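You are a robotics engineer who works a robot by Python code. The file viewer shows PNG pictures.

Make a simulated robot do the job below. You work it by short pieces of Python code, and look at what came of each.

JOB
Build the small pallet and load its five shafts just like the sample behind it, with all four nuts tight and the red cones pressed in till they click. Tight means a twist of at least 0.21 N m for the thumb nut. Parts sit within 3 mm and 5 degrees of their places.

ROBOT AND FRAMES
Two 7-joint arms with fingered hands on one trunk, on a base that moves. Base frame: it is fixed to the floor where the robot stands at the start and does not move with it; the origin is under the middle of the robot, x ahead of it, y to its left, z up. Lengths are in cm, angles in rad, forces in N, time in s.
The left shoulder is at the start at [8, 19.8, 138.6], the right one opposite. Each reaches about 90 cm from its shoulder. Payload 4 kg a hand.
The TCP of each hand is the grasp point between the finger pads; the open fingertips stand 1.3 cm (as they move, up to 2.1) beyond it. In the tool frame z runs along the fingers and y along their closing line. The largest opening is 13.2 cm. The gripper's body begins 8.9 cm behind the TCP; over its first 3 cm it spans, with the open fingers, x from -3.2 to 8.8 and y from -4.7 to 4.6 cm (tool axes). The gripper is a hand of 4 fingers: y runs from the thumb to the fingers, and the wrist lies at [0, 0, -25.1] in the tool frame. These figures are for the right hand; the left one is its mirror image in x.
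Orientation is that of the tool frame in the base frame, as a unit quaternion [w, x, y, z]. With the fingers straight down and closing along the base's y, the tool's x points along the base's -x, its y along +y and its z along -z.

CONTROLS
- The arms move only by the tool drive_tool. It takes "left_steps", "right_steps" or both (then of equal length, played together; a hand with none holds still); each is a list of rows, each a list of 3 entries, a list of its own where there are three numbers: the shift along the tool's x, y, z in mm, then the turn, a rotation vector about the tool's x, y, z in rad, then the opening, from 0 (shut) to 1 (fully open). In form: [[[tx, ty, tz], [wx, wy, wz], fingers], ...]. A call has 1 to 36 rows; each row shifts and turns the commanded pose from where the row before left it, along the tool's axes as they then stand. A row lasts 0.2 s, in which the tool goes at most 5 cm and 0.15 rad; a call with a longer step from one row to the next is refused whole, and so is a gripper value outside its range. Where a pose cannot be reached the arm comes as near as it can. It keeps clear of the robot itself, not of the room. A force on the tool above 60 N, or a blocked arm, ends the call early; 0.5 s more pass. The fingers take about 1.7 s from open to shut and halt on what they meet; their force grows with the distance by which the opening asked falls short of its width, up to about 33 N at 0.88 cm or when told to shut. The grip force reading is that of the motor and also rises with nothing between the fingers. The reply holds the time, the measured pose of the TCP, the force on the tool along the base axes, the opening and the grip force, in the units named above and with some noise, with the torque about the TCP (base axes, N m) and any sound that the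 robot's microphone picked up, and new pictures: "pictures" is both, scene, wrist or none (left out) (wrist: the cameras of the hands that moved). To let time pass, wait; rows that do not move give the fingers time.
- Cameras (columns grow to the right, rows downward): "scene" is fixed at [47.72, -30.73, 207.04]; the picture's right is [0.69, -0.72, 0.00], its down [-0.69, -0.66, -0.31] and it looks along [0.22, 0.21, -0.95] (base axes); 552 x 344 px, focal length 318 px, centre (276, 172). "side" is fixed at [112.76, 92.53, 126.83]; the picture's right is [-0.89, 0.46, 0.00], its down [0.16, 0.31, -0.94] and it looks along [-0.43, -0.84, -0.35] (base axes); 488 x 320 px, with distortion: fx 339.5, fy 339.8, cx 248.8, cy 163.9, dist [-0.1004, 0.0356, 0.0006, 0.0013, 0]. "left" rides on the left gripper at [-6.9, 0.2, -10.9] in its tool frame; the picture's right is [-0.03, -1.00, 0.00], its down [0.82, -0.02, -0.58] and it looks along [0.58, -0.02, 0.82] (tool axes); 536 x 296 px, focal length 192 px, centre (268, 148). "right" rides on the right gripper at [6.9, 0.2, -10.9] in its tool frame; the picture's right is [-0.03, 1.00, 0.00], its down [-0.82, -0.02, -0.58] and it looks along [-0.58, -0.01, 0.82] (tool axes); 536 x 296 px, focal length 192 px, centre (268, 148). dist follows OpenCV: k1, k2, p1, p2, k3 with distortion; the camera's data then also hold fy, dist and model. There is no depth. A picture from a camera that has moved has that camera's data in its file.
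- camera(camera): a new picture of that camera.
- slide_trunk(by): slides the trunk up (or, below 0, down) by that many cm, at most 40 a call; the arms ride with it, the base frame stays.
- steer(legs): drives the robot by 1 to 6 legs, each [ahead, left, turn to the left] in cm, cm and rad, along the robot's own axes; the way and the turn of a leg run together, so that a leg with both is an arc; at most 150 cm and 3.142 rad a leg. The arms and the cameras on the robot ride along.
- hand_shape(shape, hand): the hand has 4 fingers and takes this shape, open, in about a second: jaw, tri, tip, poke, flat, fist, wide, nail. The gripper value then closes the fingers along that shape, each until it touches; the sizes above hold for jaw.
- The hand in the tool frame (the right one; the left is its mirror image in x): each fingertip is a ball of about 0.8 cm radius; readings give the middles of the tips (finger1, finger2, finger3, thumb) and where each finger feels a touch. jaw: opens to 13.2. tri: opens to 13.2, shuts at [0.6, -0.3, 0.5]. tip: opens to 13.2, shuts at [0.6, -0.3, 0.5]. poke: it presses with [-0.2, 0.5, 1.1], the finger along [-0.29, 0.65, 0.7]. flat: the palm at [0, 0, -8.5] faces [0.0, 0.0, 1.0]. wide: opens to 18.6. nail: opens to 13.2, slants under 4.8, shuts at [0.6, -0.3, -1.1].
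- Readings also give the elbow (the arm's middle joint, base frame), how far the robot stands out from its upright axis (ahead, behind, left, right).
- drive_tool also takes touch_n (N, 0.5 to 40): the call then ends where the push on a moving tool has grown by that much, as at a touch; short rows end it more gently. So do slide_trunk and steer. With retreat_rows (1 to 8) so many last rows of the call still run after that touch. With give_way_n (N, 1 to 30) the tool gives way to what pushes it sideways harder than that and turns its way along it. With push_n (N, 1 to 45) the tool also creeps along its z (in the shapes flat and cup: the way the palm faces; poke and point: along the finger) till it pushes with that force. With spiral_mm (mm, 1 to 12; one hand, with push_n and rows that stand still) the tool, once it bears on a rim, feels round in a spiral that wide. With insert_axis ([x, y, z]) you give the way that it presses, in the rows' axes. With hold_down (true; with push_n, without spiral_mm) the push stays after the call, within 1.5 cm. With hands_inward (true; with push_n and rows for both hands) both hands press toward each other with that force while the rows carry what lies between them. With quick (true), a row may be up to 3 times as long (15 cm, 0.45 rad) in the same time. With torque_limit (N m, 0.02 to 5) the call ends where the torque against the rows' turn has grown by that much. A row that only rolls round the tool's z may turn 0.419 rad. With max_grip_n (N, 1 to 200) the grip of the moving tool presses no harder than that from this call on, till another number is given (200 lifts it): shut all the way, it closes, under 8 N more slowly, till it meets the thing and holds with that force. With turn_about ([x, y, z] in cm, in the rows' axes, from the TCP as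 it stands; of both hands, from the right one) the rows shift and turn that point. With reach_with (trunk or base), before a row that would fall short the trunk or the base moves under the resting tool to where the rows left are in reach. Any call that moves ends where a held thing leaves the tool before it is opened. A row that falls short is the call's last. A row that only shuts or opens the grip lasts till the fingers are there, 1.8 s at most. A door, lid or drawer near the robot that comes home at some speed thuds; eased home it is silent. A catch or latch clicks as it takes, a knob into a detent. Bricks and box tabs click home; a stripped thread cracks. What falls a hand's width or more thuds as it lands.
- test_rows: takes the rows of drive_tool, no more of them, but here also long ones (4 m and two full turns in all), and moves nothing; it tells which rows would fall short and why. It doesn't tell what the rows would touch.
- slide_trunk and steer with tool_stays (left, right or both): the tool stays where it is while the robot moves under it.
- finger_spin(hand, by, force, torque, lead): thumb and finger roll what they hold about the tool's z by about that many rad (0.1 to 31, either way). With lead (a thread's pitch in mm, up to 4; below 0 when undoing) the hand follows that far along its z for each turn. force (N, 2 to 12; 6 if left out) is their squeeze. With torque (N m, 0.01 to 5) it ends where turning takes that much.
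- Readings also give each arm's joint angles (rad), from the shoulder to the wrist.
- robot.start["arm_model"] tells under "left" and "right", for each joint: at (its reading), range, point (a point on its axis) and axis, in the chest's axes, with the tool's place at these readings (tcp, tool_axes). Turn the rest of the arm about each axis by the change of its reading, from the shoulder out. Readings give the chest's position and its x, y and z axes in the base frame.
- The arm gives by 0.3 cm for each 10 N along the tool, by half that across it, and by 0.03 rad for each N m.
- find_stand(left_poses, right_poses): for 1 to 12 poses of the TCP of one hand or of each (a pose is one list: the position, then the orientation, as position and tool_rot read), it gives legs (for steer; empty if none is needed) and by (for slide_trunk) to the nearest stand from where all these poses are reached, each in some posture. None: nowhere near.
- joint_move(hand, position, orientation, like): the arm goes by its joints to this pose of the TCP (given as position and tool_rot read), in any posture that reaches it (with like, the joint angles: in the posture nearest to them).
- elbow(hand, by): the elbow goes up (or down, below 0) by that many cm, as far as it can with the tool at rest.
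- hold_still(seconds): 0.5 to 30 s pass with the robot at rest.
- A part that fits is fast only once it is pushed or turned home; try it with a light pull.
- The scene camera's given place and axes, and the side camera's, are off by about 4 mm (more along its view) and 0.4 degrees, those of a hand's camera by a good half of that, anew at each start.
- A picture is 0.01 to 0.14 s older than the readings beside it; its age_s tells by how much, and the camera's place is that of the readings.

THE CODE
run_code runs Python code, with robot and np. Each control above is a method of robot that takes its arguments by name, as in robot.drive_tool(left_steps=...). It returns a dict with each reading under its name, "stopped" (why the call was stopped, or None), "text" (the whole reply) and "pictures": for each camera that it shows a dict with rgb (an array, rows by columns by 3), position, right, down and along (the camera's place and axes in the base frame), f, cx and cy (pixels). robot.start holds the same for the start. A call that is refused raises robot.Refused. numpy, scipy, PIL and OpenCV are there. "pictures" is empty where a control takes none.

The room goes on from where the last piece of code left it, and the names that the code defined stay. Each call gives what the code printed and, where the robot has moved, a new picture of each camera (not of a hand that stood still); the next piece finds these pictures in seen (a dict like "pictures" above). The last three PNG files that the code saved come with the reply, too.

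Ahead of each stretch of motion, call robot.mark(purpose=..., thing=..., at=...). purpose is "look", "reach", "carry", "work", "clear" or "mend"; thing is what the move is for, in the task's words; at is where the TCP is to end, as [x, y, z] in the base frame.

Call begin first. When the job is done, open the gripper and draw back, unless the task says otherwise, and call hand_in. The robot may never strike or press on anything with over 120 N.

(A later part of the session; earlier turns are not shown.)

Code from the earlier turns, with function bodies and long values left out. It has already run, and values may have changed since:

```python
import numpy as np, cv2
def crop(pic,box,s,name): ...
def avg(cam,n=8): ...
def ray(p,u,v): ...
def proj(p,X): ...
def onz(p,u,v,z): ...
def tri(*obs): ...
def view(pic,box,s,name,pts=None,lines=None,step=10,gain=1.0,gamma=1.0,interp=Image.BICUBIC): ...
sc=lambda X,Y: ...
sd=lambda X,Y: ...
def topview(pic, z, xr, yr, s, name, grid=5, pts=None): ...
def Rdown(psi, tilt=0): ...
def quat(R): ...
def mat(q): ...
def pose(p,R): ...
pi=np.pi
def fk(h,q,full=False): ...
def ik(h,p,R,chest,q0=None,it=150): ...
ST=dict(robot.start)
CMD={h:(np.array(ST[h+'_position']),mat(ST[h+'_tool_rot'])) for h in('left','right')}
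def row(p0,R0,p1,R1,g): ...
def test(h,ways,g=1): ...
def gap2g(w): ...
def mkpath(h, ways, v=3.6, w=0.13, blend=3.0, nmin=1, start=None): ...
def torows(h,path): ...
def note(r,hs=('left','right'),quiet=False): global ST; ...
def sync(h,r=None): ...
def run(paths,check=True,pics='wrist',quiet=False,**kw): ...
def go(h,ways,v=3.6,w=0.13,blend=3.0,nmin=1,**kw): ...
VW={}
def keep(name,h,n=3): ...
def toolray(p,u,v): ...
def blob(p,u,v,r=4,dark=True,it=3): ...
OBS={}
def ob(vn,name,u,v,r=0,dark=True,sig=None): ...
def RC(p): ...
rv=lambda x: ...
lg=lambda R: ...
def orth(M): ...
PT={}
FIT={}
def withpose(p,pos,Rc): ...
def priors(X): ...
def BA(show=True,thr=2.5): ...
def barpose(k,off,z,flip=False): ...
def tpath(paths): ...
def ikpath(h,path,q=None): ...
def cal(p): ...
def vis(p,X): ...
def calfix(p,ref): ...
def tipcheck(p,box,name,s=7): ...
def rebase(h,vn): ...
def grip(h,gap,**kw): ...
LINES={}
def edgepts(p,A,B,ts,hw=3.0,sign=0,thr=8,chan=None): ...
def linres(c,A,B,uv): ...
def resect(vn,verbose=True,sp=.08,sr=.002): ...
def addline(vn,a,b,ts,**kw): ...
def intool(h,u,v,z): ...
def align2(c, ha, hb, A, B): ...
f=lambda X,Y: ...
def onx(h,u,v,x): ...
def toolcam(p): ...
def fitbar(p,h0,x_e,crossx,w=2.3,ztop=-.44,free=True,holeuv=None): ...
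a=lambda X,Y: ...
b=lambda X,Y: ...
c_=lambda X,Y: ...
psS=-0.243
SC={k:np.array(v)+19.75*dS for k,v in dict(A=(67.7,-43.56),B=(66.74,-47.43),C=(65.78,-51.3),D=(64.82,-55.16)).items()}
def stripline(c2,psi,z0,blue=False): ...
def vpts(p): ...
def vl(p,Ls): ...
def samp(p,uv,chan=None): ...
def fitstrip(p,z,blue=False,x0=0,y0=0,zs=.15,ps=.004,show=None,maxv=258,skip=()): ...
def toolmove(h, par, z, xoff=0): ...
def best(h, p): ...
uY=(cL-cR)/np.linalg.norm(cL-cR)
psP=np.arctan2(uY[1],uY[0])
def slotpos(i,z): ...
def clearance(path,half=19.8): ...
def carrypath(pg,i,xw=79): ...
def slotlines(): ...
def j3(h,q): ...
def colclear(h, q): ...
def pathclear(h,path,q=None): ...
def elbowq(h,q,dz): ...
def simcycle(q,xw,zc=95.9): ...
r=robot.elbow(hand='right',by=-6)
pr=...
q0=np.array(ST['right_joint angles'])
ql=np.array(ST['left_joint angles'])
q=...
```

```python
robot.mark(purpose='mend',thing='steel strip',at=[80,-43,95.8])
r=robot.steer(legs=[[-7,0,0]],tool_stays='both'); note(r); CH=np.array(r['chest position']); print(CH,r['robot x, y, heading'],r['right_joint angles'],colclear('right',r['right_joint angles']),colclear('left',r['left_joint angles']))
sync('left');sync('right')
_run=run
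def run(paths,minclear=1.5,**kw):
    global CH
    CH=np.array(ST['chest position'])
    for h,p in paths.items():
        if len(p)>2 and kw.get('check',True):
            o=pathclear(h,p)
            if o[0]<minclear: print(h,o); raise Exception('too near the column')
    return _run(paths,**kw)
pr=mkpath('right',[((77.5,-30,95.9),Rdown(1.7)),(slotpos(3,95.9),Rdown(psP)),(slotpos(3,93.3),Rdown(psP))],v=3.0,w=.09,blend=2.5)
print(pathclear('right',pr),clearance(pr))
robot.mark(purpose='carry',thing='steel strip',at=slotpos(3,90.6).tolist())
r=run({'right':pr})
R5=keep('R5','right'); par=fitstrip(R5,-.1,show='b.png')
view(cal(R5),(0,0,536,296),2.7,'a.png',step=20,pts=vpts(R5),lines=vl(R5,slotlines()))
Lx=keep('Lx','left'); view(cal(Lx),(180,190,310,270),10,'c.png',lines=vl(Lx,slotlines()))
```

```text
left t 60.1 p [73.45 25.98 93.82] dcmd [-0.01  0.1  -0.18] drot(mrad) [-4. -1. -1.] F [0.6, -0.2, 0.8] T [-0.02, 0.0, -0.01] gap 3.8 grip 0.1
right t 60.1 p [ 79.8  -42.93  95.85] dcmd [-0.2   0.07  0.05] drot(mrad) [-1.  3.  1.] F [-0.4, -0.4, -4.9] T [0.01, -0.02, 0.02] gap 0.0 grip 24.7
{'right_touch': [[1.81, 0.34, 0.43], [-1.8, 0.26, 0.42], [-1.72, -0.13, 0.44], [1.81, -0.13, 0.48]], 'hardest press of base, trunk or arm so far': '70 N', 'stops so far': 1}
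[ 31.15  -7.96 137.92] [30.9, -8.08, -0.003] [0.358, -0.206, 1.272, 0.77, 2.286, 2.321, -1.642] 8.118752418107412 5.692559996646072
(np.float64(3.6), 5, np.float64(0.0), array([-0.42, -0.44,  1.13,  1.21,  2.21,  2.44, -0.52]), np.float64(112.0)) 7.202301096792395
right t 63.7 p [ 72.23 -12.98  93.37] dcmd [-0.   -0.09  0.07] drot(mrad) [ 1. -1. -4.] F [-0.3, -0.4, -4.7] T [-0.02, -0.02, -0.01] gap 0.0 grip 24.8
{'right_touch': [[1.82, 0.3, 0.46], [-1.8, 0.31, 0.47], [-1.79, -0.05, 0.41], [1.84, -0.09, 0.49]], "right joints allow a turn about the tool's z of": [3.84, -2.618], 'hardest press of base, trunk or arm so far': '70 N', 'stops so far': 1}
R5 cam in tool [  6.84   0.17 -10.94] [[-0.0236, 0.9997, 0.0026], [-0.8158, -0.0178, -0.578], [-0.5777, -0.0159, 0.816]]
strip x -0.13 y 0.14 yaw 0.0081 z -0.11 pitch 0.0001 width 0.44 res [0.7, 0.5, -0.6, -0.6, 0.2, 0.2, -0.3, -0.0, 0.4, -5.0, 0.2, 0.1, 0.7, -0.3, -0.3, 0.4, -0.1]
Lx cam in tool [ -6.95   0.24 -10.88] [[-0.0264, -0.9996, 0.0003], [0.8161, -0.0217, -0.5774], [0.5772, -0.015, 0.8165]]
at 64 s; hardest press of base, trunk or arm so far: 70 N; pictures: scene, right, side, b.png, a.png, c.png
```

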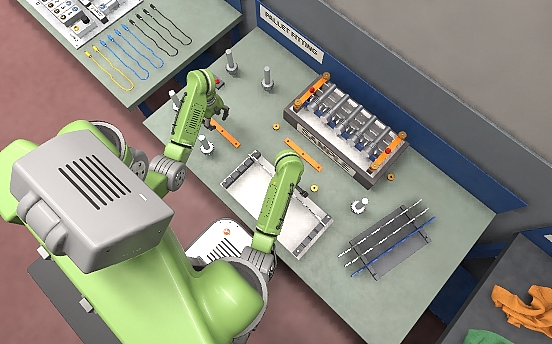

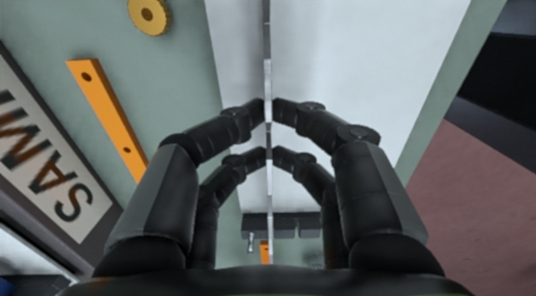

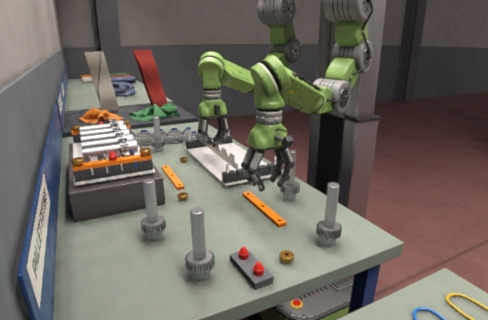

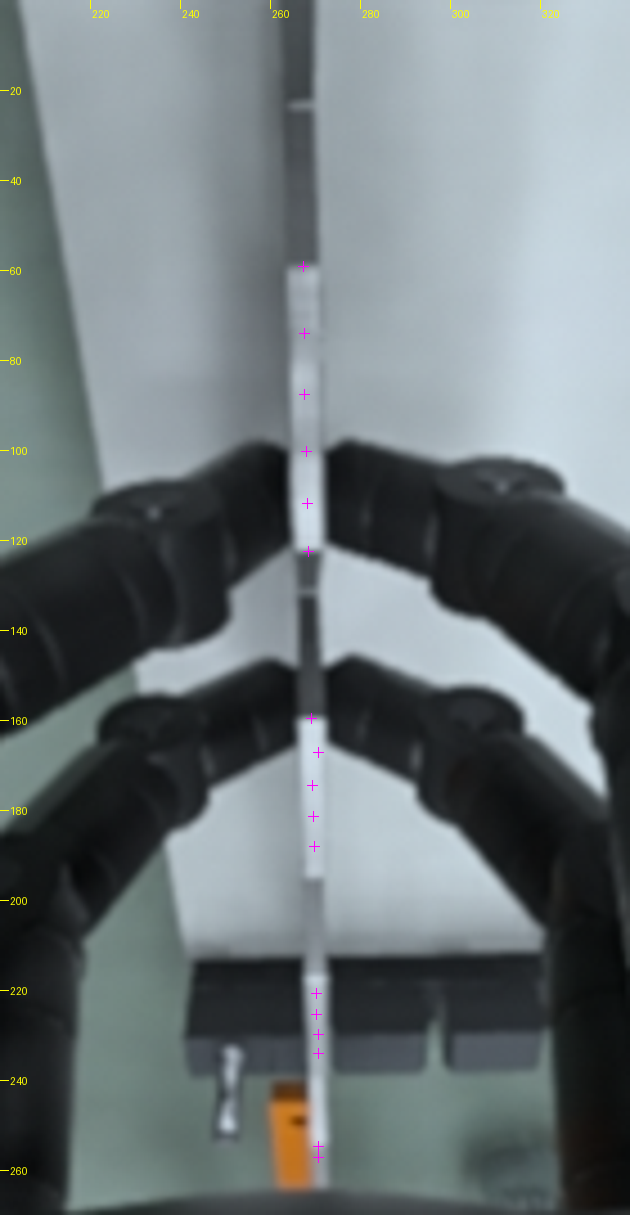

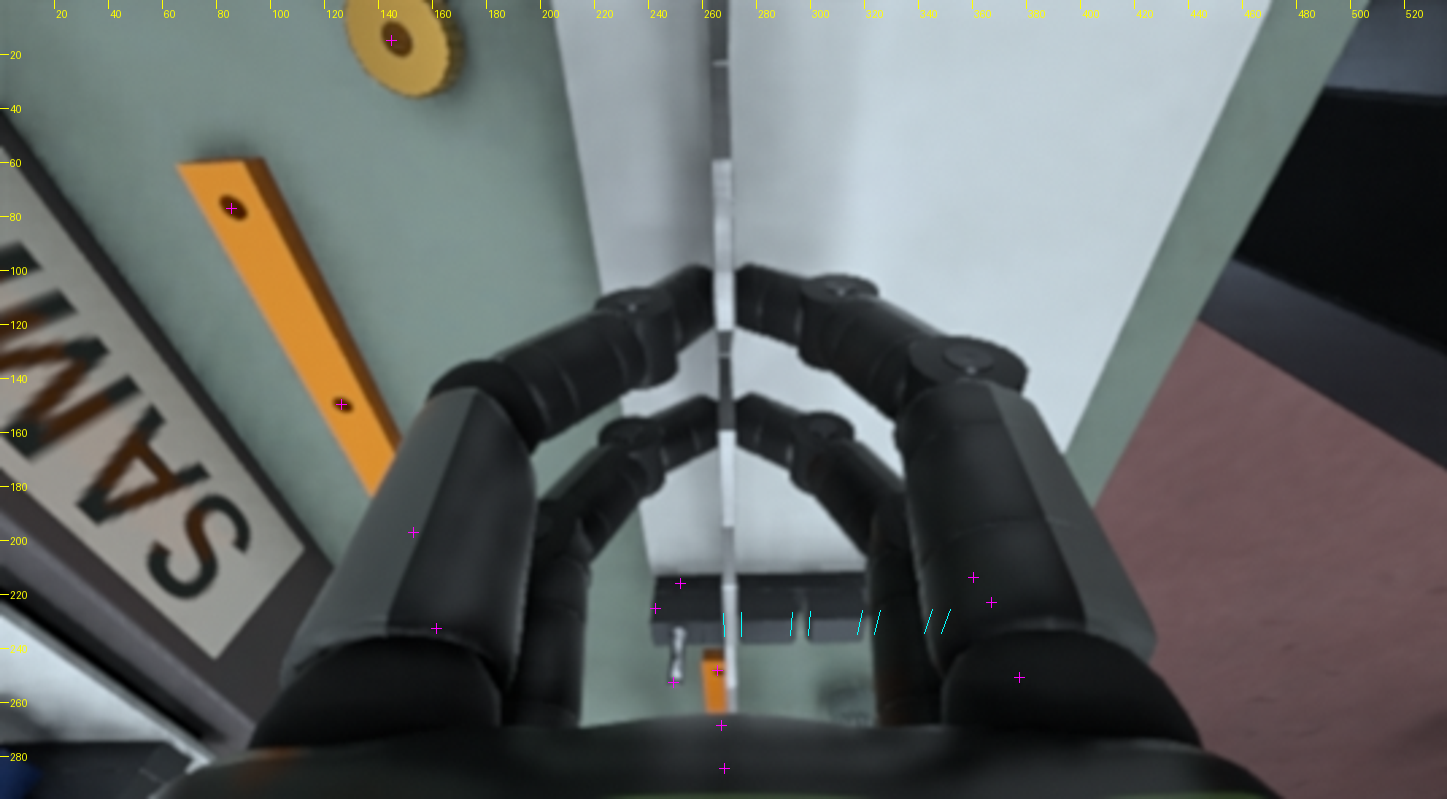

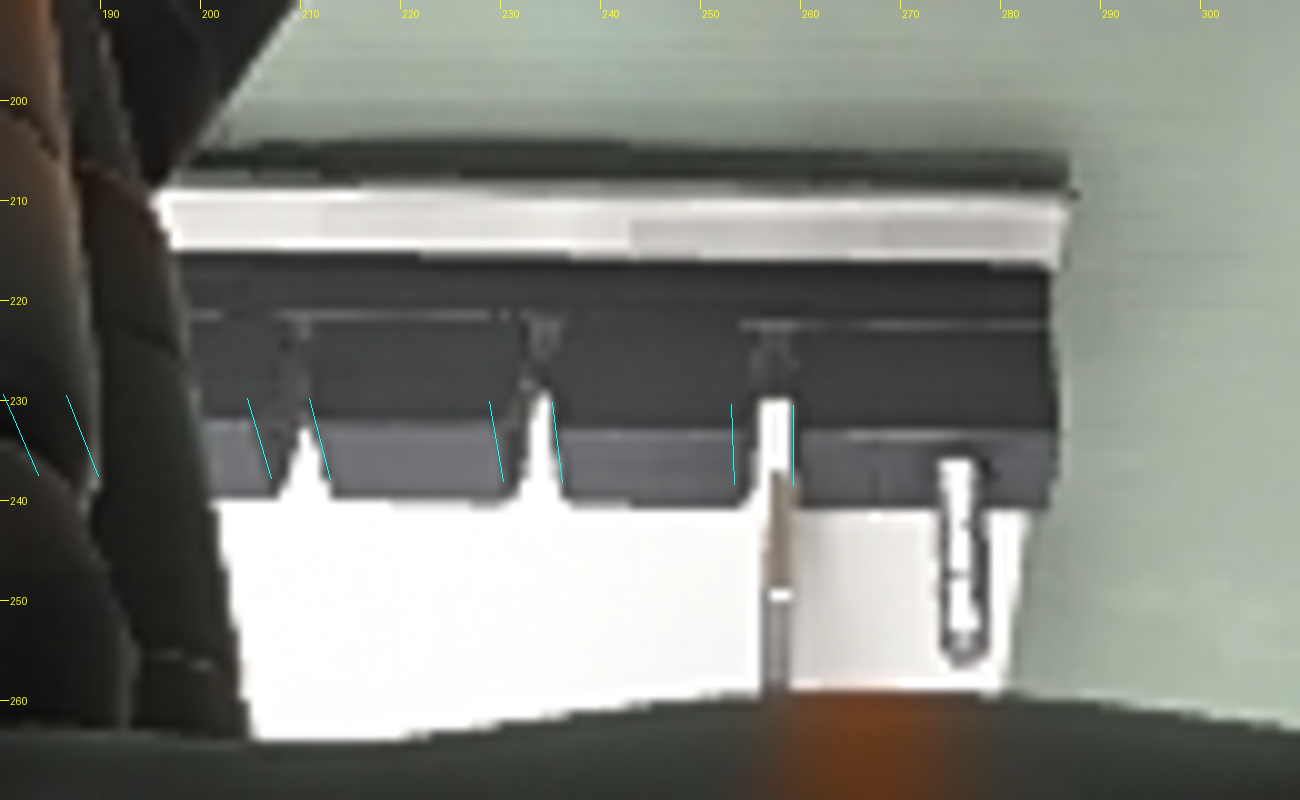

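```python
f=lambda X,Y:(X/2.7,Y/2.7)
ob('R5','o2b',*f(233,207),r=7.5);ob('R5','o2m',*f(343,404),r=5.5);ob('R5','n3',*f(396,40),r=8.5);ob('R5','tBL',200+228/4.5,1128/4.5,sig=.6);ob('R5','o1b',200+300/4.5,1121/4.5,sig=.6)
for vn in('L11','Lx'):
    ob(vn,'o1a',*f(725,64),r=7.5);ob(vn,'o1m',*f(719,310),r=5.5);ob(vn,'o1b',*f(716,464),r=4.5)
ob('Lx','tBL',180+964/10,190+648/10,sig=.6);ob('L11','tBL',180+955/10,190+638/10,sig=.6)
ob('R3','tBR',*f(180,637),sig=.8);ob('R3','pBR',*f(280,515),sig=1)
addline('R5','pBL','pBR',[.25,.28,.47,.52,.57,.62,.67]); addline('R5','pFL','pFR',[.38,.43,.48,.53,.58,.63,.68])
resect('R5');resect('Lx')
def ony(c,u,v,y):
    d=ray(c,u,v); return c['position']+d*(y-c['position'][1])/d[1]
c=FIT['Lx']
print('bar foot',ony(c,265,216,6.78),'top outer',ony(c,265,233.2,6.78),'top inner',ony(c,265,241,4.58),'slot floor',ony(c,257.5,222.5,6.78),'plate edge',ony(c,265,209.6,8.1),'plate foot',ony(c,265,205,8.1))
print('slots',[ony(c,u,v,6.78) for u,v in((257.6,230),(234.3,222),(210,221.5))],'strip end',ony(c,258,237.3,6.9),ony(c,258,249.5,6.9))
c=FIT['R5']
print('R: bar foot',ony(c,290,212.7,4.58),'top inner',ony(c,285,229.8,4.58),'top outer',ony(c,285,238,6.78),'slot3',ony(c,296.5,233,4.58))
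def stripends(c,par): return [c['tcp']+c['R']@np.array([par[0]+s,par[1]+par[2]*s,par[3]+3.85]) for s in(-19.75,19.75)]
print('strip ends',stripends(c,par),'want',slotpos(3,0)+19.75*uY,slotpos(3,0)-19.75*uY)
```

```text
moved Lx o1a (268.5185185185185, 23.703703703703702) (np.float64(270.04), np.float64(26.67))
moved Lx o1m (266.2962962962963, 114.81481481481481) (np.float64(267.49), np.float64(117.0))
moved Lx o1b (265.18518518518516, 171.85185185185185) (np.float64(265.92), np.float64(173.37))
R5 tcp [ 72.37 -12.95  93.32] fit-read [ 0.14  0.03 -0.05] [-0.9 -0.6  1.3] fit-cmd [ 0.14 -0.06  0.02] [ 0.5 -2.  -2.9]
  res [('o2b', [0.2, -0.0]), ('o2m', [0.2, -0.2]), ('n3', [-0.6, 0.1]), ('tBL', [-0.5, 2.5]), ('o1b', [-0.2, -0.3])] [('pBLpBR', [-3.6, 0.0, 0.2, 0.1, 0.1]), ('pFLpFR', [0.2, 0.1, 0.1, 0.0, -0.0, -0.0])]
Lx tcp [73.5  26.12 93.71] fit-read [-0.08  0.08 -0.03] [-0.6  0.9  1.5] fit-cmd [ 0.05  0.14 -0.11] [-0.6  0.9  1.5]
  res [('o1a', [-0.1, -0.0]), ('o1m', [-0.0, -0.0]), ('o1b', [0.0, -0.1]), ('tBL', [0.2, 0.1])] []
bar foot [73.48  6.78 86.08] top outer [73.51  6.78 88.99] top inner [73.55  4.58 88.97] slot floor [72.33  6.78 87.25] plate edge [73.45  8.1  85.85] plate foot [73.44  8.1  84.97]
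slots [array([72.4 ,  6.78, 88.5 ]), array([68.75,  6.78, 87.23]), array([65.01,  6.78, 87.21])] strip end [72.51  6.9  89.7 ] [72.59  6.9  91.43]
R: bar foot [69.55  4.58 86.27] top inner [70.49  4.58 89.01] top outer [70.44  6.78 88.93] slot3 [68.98  4.58 89.5 ]
strip ends [array([72.49,  6.93, 89.59]), array([ 71.99, -32.57,  89.57])] want [72.26  6.86  0.01] [ 72.2  -32.64  -0.01]
at 64 s; hardest press of base, trunk or arm so far: 70 N; pictures: none, as the robot has not moved
```

```python
SL=[-5.42,-1.8,1.8,5.42]
def placestrip(c,par,i,dx=0.0,dy=0.0,force=5):
    ha=np.array([par[0]-19.75,par[1]-par[2]*19.75,3.7]);hb=np.array([par[0]+19.75,par[1]+par[2]*19.75,3.7])
    o=np.array([dx,dy,0])
    t,R_,dp=align2(c,ha,hb,slotpos(i,0)+19.75*uY+o,slotpos(i,0)-19.75*uY+o)
    zs=87.15+par[3]+3.85; z0=c['tcp'][2]
    CMD['right']=(c['tcp'].copy(),c['R'].copy()); print('trim',t[:2]-c['tcp'][:2],dp,'seat',zs)
    Z=[z0-.1,z0-.25]+[z for z in np.arange(zs+2.0,zs+.5,-.28) if z<z0-.3]+list(np.arange(zs+.4,zs-.7,-.18))
    r=run({'right':[(np.r_[t[:2],z],R_,0.) for z in Z]},touch_n=force)
    CMD['right']=(np.r_[t[:2],r['right_position'][2]],R_)
    return r
r=placestrip(FIT['R5'],par,3,dx=.03)
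R6=keep('R6','right'); par6=fitstrip(R6,-.1)
Lx=keep('Lx','left'); view(cal(Lx),(180,190,310,270),10,'c.png')
S,_=avg('scene',1); view(S,(210,140,345,270),9,'a.png')
```

```text
trim [ 0.08 -0.07] 0.010952248306723256 seat 90.89244126768052
right t 66.9 p [ 72.43 -13.07  90.87] dcmd [-0.02 -0.05  0.66] drot(mrad) [-1. -1.  3.] F [0.2, 0.1, -3.5] T [0.02, -0.02, 0.01] gap 0.0 grip 24.9
STOPPED stopped in row 14 (right hand): the force on the tool changed by as much as was asked; the commanded pose now lies on the row's line, as far along as the tool got
{'right_touch': [[1.77, 0.29, 0.43], [-1.81, 0.19, 0.37], [-1.83, -0.21, 0.43], [1.74, -0.15, 0.54]], "right joints allow a turn about the tool's z of": [3.84, -2.618], 'hardest press of base, trunk or arm so far': '70 N', 'stops so far': 1, 'stopped in row 14 (right hand)': "the force on the tool changed by as much as was asked; the commanded pose now lies on the row's line, as far along as the tool got"}
R6 cam in tool [  6.93   0.16 -10.89] [[-0.027, 0.9997, -0.0004], [-0.8155, -0.0224, -0.5783], [-0.5781, -0.0153, 0.8158]]
strip x -0.13 y 0.11 yaw 0.0105 z -0.11 pitch 0.0001 width 0.4 res [-0.2, -0.5, 0.1, -0.0, -0.4, 0.8, 1.0, 0.7, 0.3, -5.4, -0.1, -0.5, -0.0, 0.3, -0.3, 0.4, -0.1]
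Lx cam in tool [ -6.96   0.24 -10.88] [[-0.0264, -0.9996, 0.0005], [0.8161, -0.0219, -0.5774], [0.5772, -0.0149, 0.8164]]
at 67 s; hardest press of base, trunk or arm so far: 70 N; pictures: scene, right, side, c.png, a.png
```

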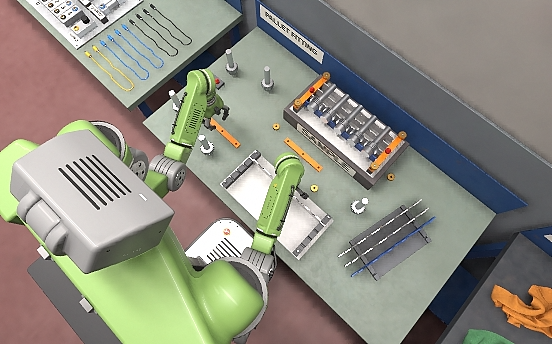

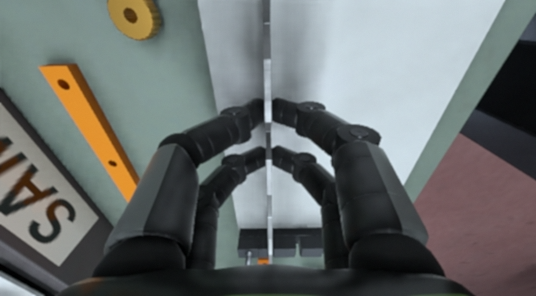

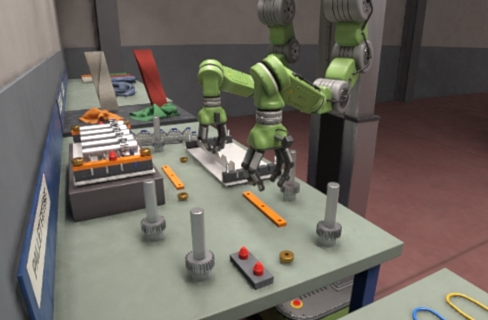

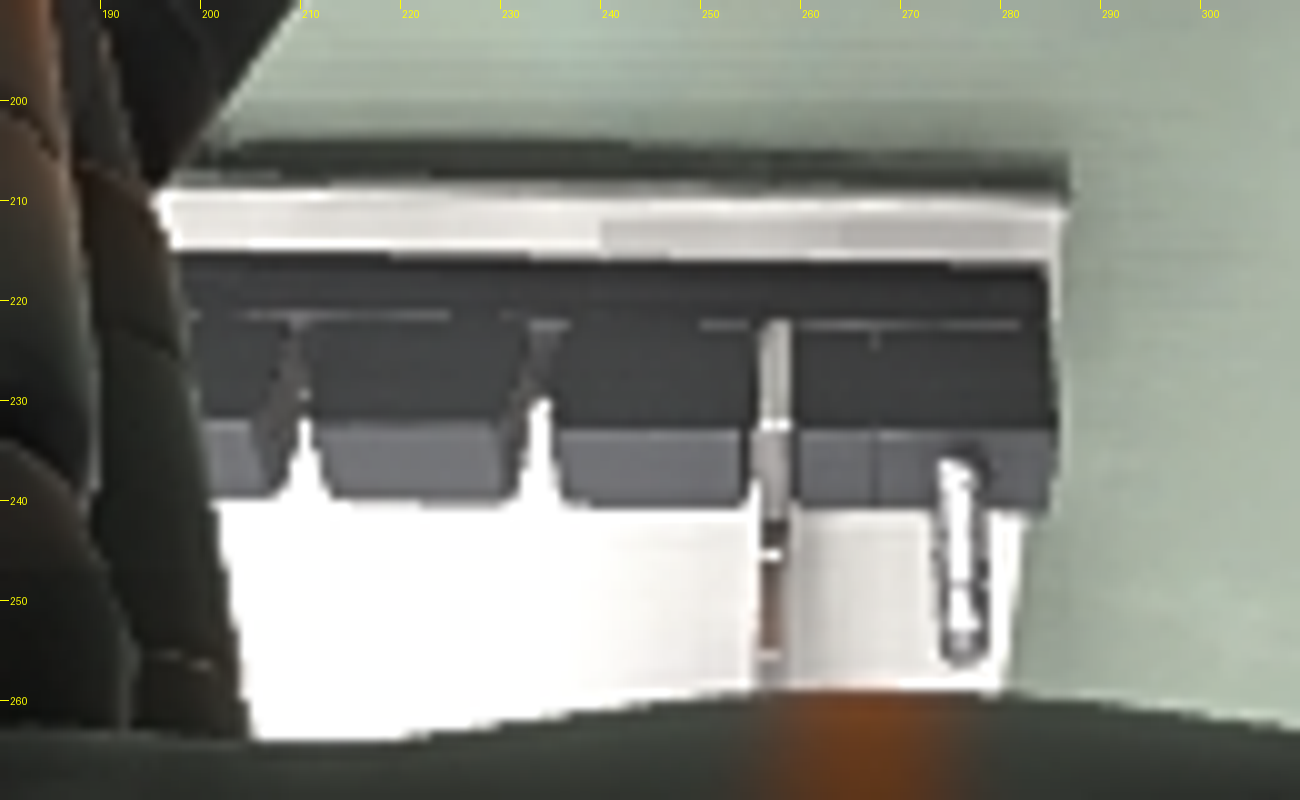

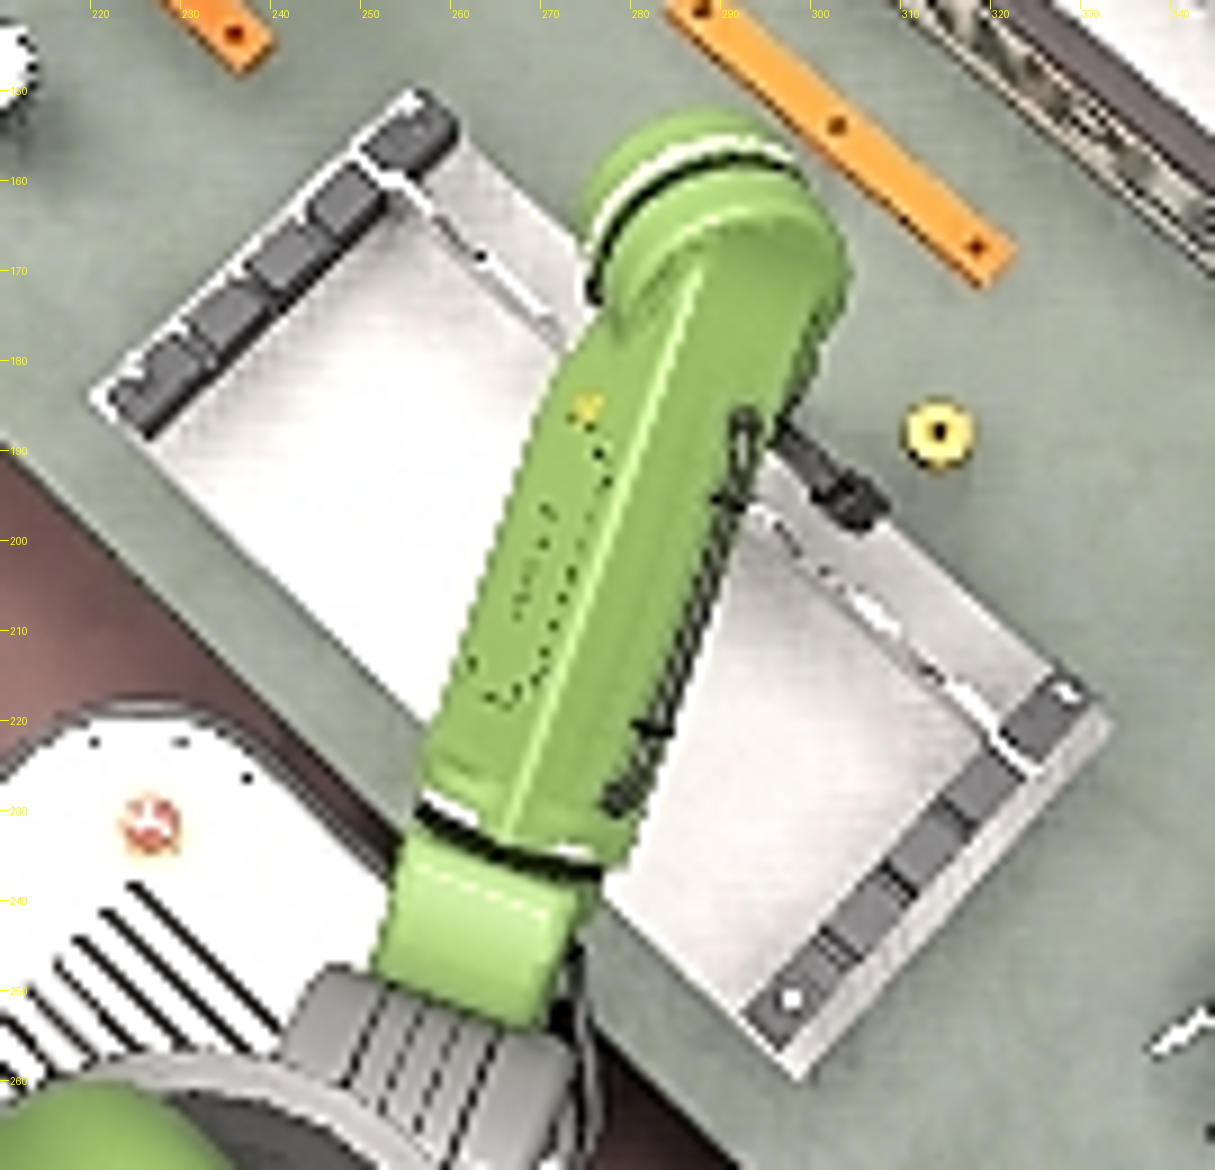

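```python
def fetch(k,gap=1.5):
    robot.mark(purpose='clear',thing='strip',at=(CMD['right'][0]+[0,0,3.6]).tolist())
    grip('right',1.1,quiet=True)
    p=CMD['right'][0]
    robot.mark(purpose='reach',thing='blue strip' if k=='C' else 'steel strip',at=[float(SC[k][0]),float(SC[k][1]),89.0])
    return go('right',[((p[0],p[1],94.8),None),((76.5,-30,94.8),Rdown(2.1),gap2g(gap)),((77.5,-45,94.8),Rdown(2.65)),(np.r_[SC[k],93.5],Rdown(psS+pi))])
r=fetch('B')
R7=keep('R7','right'); CMD['right']=best('right',R7)
par=fitstrip(R7,CMD['right'][0][2]-89.18,show='a.png'); pg,Rg=toolmove('right',par,89.05); print(pg,SC['B'])
```

```text
right t 72.3 p [ 85.97 -52.18  93.49] dcmd [ 0.06  0.   -0.01] drot(mrad) [-4.  2.  4.] F [-0.2, -0.9, 0.2] T [-0.03, 0.01, -0.02] gap 1.5 grip 0.1
{"right joints allow a turn about the tool's z of": [5.585, -0.524], 'hardest press of base, trunk or arm so far': '70 N', 'stops so far': 1}
R7 cam in tool [  6.95   0.18 -10.94] [[-0.0263, 0.9996, -0.0024], [-0.8166, -0.0228, -0.5767], [-0.5765, -0.0132, 0.817]]
strip x -0.20 y 0.07 yaw 0.0052 z 4.31 pitch 0.0002 width 0.43 res [0.1, 0.1, 0.2, -0.6, 0.1, 0.2, 0.0, -0.0, -0.6, -0.4, 0.1, 0.6, -0.1, 0.0, 0.1, 0.0, -0.2, -0.3, 0.9, -0.2]
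[ 85.78 -52.23  89.05] [ 85.91 -52.18]
at 72 s; hardest press of base, trunk or arm so far: 70 N; pictures: scene, right, side, a.png
```

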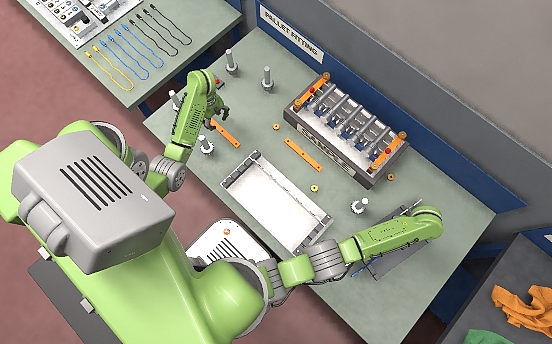

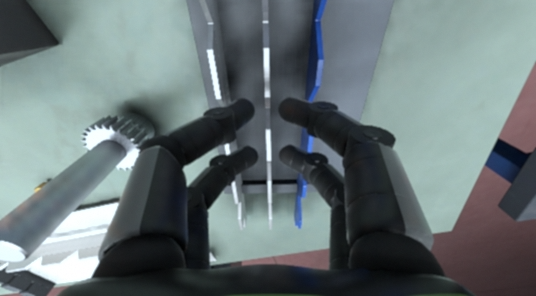

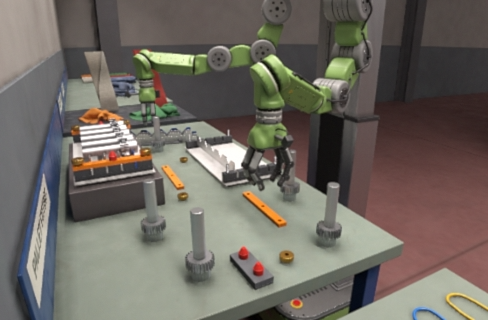

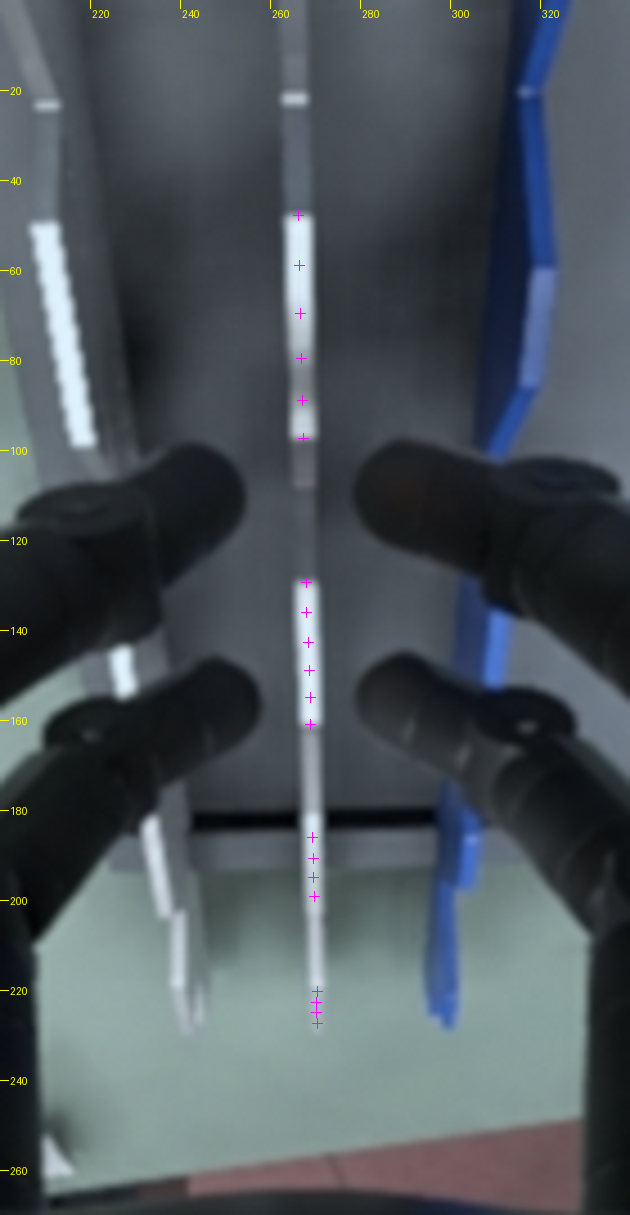

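```python
def carrypath(pg,i,xw=77):
    e=slotpos(i,0)+[.1,0,0]
    return mkpath('right',[((pg[0],pg[1],96.1),None),((xw+1.5,-45,96.1),Rdown(2.1)),((xw,-30,96.1),Rdown(1.7)),(e+[0,0,96.1],Rdown(psP+.008)),(e+[0,0,93.4],None)],v=3.0,w=.09,blend=2.5)
def take(pg,Rg,i,blue=False):
    r=go('right',[(pg+[0,0,2.5],Rg),(pg,Rg)],v=2.2,blend=1.5,pics=None)
    if r['stopped']: return
    r=grip('right',0,max_grip_n=25)
    assert len(r.get('right_touch',[]))==4
    pr=carrypath(pg,i); print(pathclear('right',pr),clearance(pr)); assert clearance(pr)>6.5
    robot.mark(purpose='carry',thing='blue strip' if blue else 'steel strip',at=slotpos(i,90.9).tolist())
    return run({'right':pr})
def autoob(vn,names,rcm=.6):
    p=VW[vn]; c=cal(p)
    for n in names:
        u,v=proj(c,PT[n]); d=(PT[n]-c['position'])@c['along']
        if d>2 and 8<u<528 and 8<v<255:
            rr=max(3,192.4*rcm/d*1.15); u2,v2=blob(p,u,v,rr,it=5)
            if np.hypot(u2-u,v2-v)<4: OBS[(vn,n)]=(u2,v2,.3)
def show(vn,name='a.png',lines=None):
    c=FIT.get(vn) or cal(VW[vn])
    view(c,(0,0,536,296),2.7,name,step=20,pts=vpts(c)+[uv for l in LINES.get(vn,[]) for uv in l[2]],lines=vl(c,lines) if lines else None)
r=take(pg,Rg,2)
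R8=keep('R8','right'); par=fitstrip(R8,-.1,show='b.png')
show('R8',lines=slotlines())
Lx=keep('Lx2','left'); view(cal(Lx),(180,190,310,270),10,'c.png')
```

```text
right t 73.9 p [ 85.81 -52.16  89.17] dcmd [0.03 0.07 0.12] drot(mrad) [-0. -2. -2.] F [-0.2, -0.1, -0.7] T [-0.01, 0.02, -0.02] gap 1.5 grip 0.1
{"right joints allow a turn about the tool's z of": [5.585, -0.524], 'hardest press of base, trunk or arm so far': '70 N', 'stops so far': 1}
right t 75.7 p [ 85.82 -52.16  89.2 ] dcmd [0.04 0.07 0.15] drot(mrad) [ 0.  0. -2.] F [0.0, 0.5, -1.1] T [-0.02, -0.03, 0.01] gap 0.02 grip 24.9
{'left_mean force': [0.18, -0.02, -0.16], 'right_mean force': [-0.03, 0.16, -0.24], 'right_touch': [[1.76, 0.3, 0.41], [-1.78, 0.3, 0.4], [-1.78, -0.08, 0.37], [1.9, -0.09, 0.41]], "right joints allow a turn about the tool's z of": [5.585, -0.524], 'hardest press of base, trunk or arm so far': '70 N', 'stops so far': 1}
(np.float64(3.2), 17, np.float64(0.0), array([-0.47, -0.53,  1.09,  1.37,  2.15,  2.51, -0.53]), np.float64(111.1)) 7.964267660017634
right t 81.9 p [ 68.92 -12.83  93.72] dcmd [0.16 0.06 0.32] drot(mrad) [ 4. -1.  5.] F [0.6, 0.2, -3.3] T [0.05, 0.03, 0.0] gap 0.01 grip 25.2
{'right_touch': [[1.82, 0.26, 0.4], [-1.82, 0.29, 0.42], [-1.75, -0.12, 0.33], [1.88, -0.13, 0.35]], "right joints allow a turn about the tool's z of": [3.84, -2.618], 'hardest press of base, trunk or arm so far': '70 N', 'stops so far': 1}
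R8 cam in tool [  6.93   0.25 -10.92] [[-0.0264, 0.9997, 0.0014], [-0.8159, -0.0208, -0.5778], [-0.5776, -0.0164, 0.8162]]
strip x 0.02 y 0.13 yaw 0.0026 z -0.08 pitch 0.0001 width 0.36 res [0.4, 0.7, 0.1, 0.1, -0.3, -0.3, -0.3, -0.2, -0.1, -0.8, -0.5, 0.1, 1.0, 0.2, -0.2, 0.4, -0.2]
Lx2 cam in tool [ -6.97   0.06 -10.89] [[-0.0285, -0.9996, -0.0012], [0.8165, -0.0227, -0.5768], [0.5766, -0.0174, 0.8169]]
at 82 s; hardest press of base, trunk or arm so far: 70 N; pictures: scene, right, side, b.png, a.png, c.png
```

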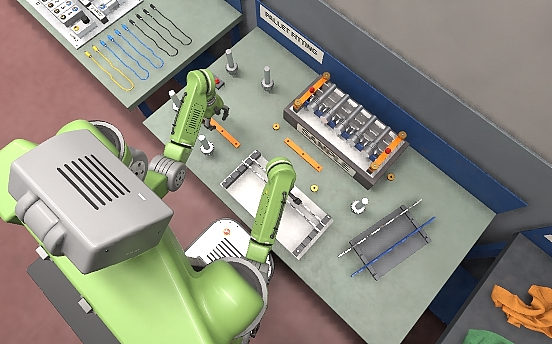

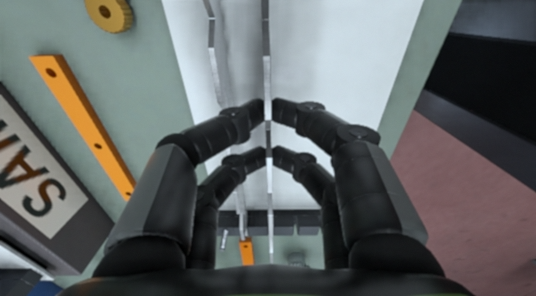

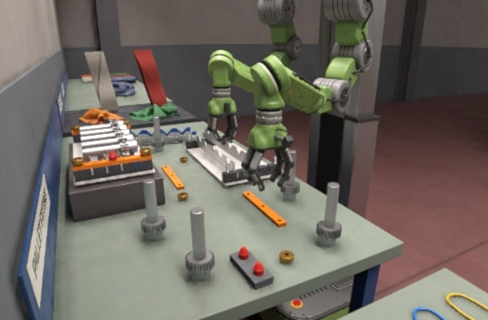

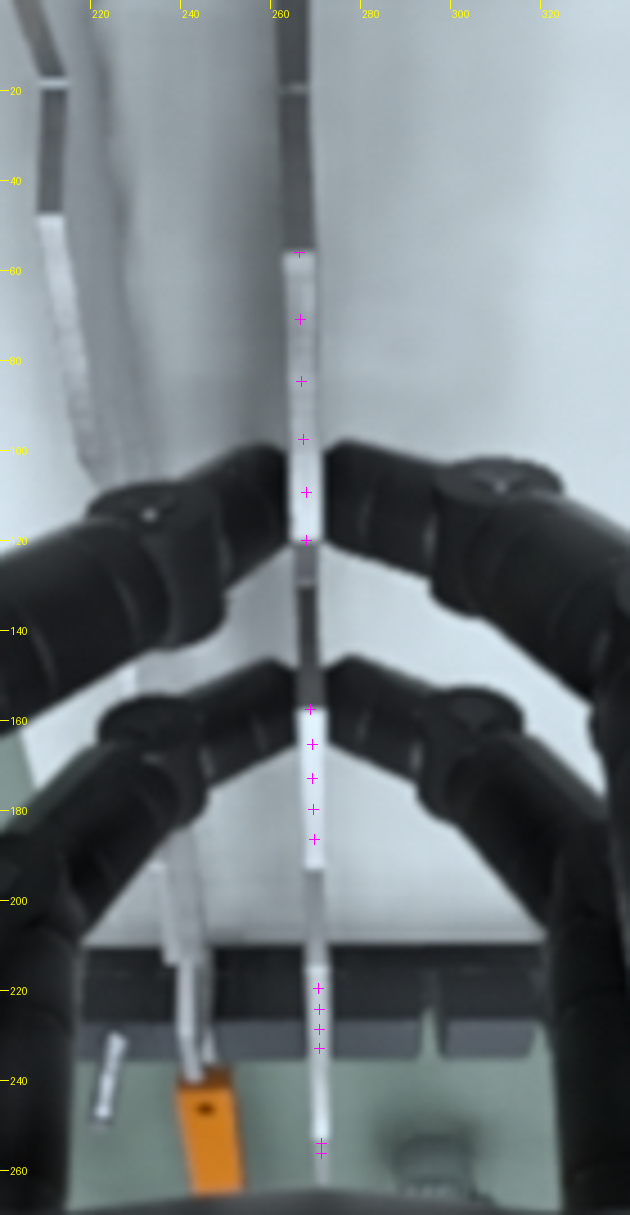

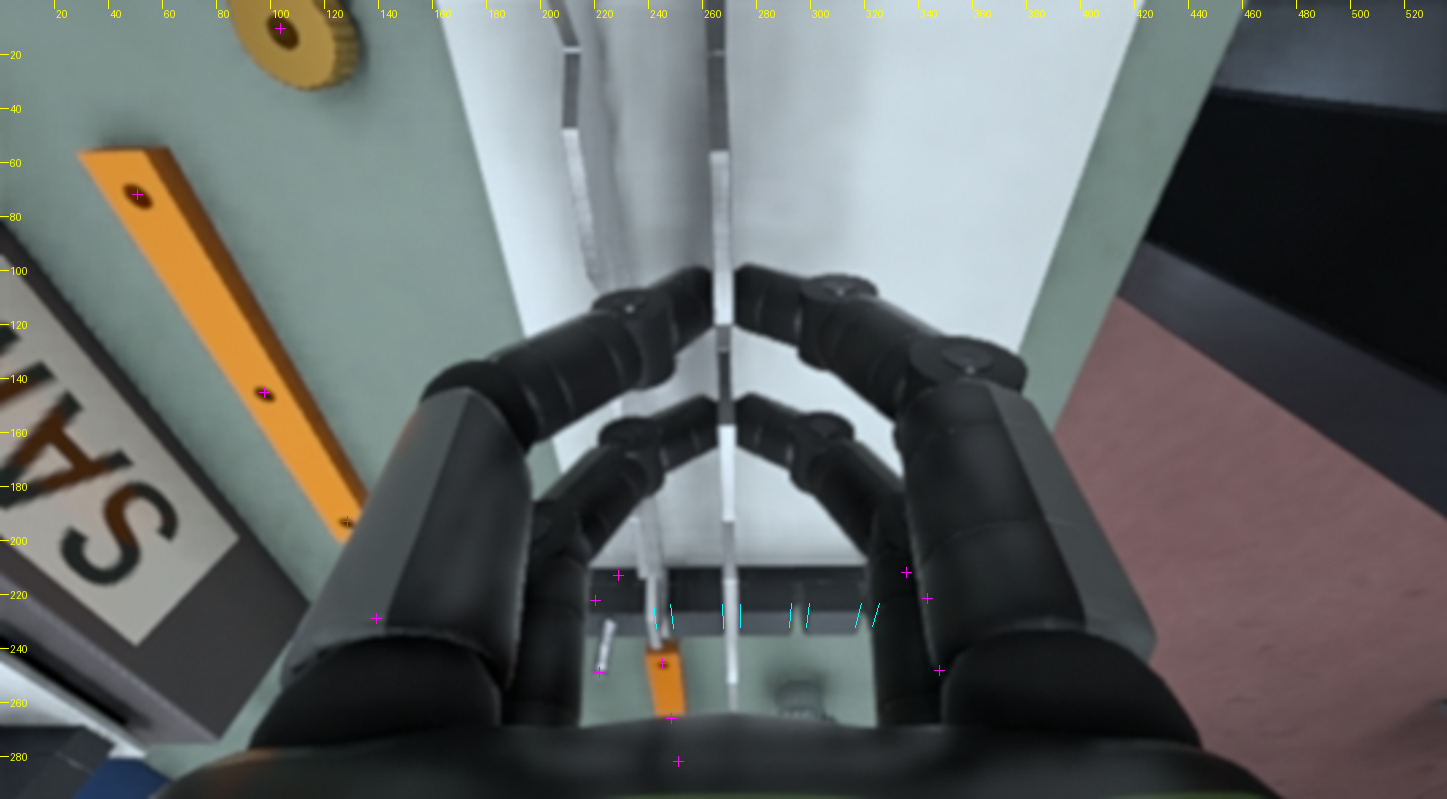

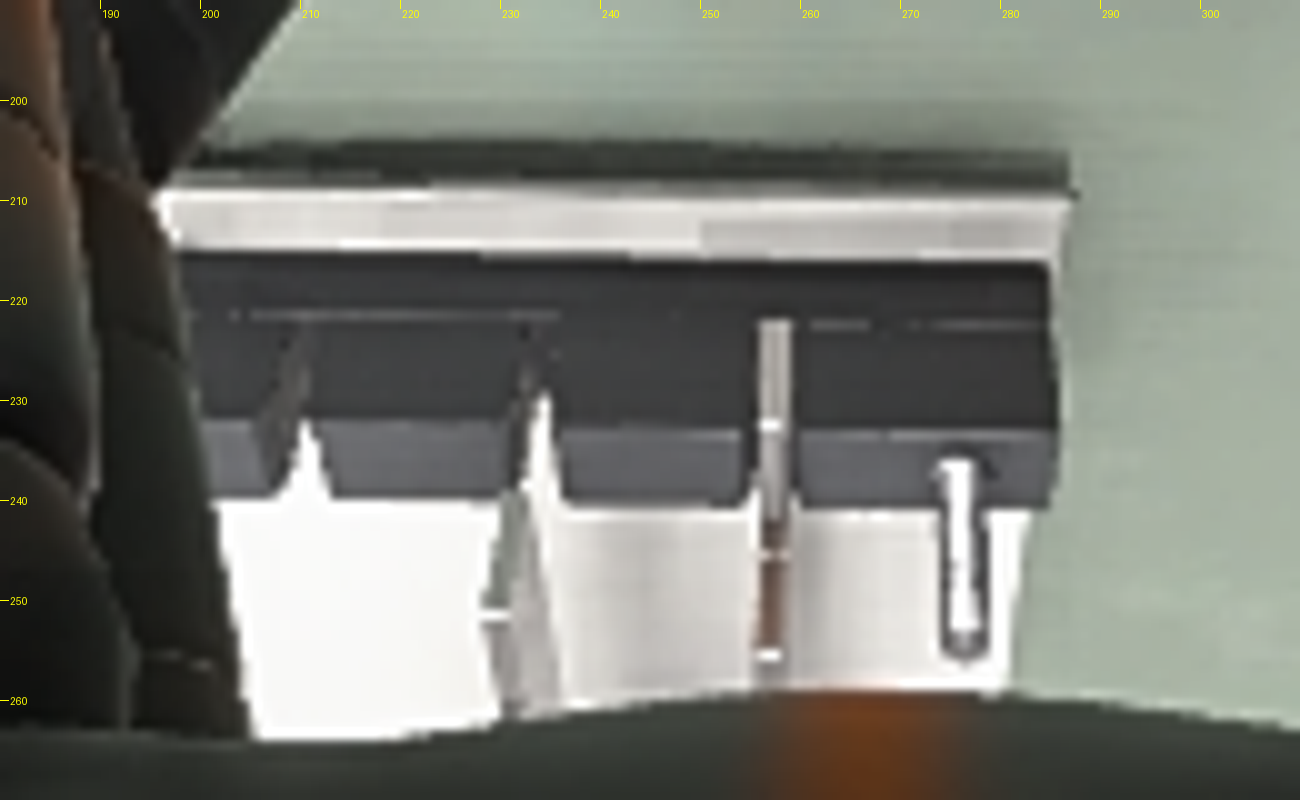

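```python
def prune(vn,th=1.0):
    c=FIT[vn]; LINES[vn]=[(a,b,uv[np.abs(linres(c,PT[a],PT[b],uv))<th]) for a,b,uv in LINES.get(vn,[])]; LINES[vn]=[l for l in LINES[vn] if len(l[2])]
def fixpose(vn):
    autoob(vn,['o2b','o2m','n3','o1b'])
    addline(vn,'pBL','pBR',np.linspace(.46,.68,8)); addline(vn,'pFL','pFR',np.linspace(.44,.68,8))
    resect(vn,False); prune(vn); return resect(vn)
c=fixpose('R8')
print('strip ends',stripends(c,par),'want',slotpos(2,0)+19.75*uY,slotpos(2,0)-19.75*uY)
print('left cam',ony(FIT['Lx'],231.5,239,6.9),ony(FIT['Lx'],229.4,251.4,6.9))
```

```text
R8 tcp [ 68.94 -12.9   93.69] fit-read [ 0.02 -0.07 -0.03] [-0.5 -0.1 -0.3] fit-cmd [ 0.18 -0.01  0.29] [ 3.7 -1.5  4.5]
  res [('o2b', [0.2, -0.1]), ('o2m', [0.2, -0.2]), ('n3', [-0.5, 0.0]), ('o1b', [0.1, 0.3])] [('pBLpBR', [-0.1, -0.1, -0.1, 0.0, 0.0, -0.1, 0.0, 0.0]), ('pFLpFR', [0.1, 0.1, -0.0, 0.1, 0.1, 0.1, -0.1])]
strip ends [array([68.66,  6.85, 89.99]), array([ 68.99, -32.65,  89.85])] want [68.69  6.86  0.01] [ 68.63 -32.64  -0.01]
left cam [68.76  6.9  90.01] [68.74  6.9  91.74]
at 82 s; hardest press of base, trunk or arm so far: 70 N; pictures: none, as the robot has not moved
```

```python
r=placestrip(c,par,2,dx=.05)
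Lx=keep('Lx2','left'); view(cal(Lx),(180,190,310,270),10,'c.png')
S,_=avg('scene',1); view(S,(210,140,345,270),9,'a.png')
```

```text
trim [-0.11  0.03] -0.009911512819062551 seat 90.91848969812568
right t 85.1 p [ 68.63 -13.02  91.02] dcmd [-0.21 -0.15  0.78] drot(mrad) [ 3. -3.  2.] F [0.8, -0.6, -4.0] T [0.0, -0.03, 0.04] gap 0.01 grip 24.6
STOPPED stopped in row 13 (right hand): the force on the tool changed by as much as was asked; the commanded pose now lies on the row's line, as far along as the tool got
{'right_touch': [[1.82, 0.27, 0.31], [-1.81, 0.23, 0.35], [-1.77, -0.27, 0.42], [1.95, -0.09, 0.42]], "right joints allow a turn about the tool's z of": [3.84, -2.793], 'hardest press of base, trunk or arm so far': '70 N', 'stops so far': 1, 'stopped in row 13 (right hand)': "the force on the tool changed by as much as was asked; the commanded pose now lies on the row's line, as far along as the tool got"}
Lx2 cam in tool [ -6.98   0.06 -10.89] [[-0.0285, -0.9996, -0.0007], [0.8164, -0.0229, -0.577], [0.5768, -0.017, 0.8168]]
at 85 s; hardest press of base, trunk or arm so far: 70 N; pictures: scene, right, side, c.png, a.png
```

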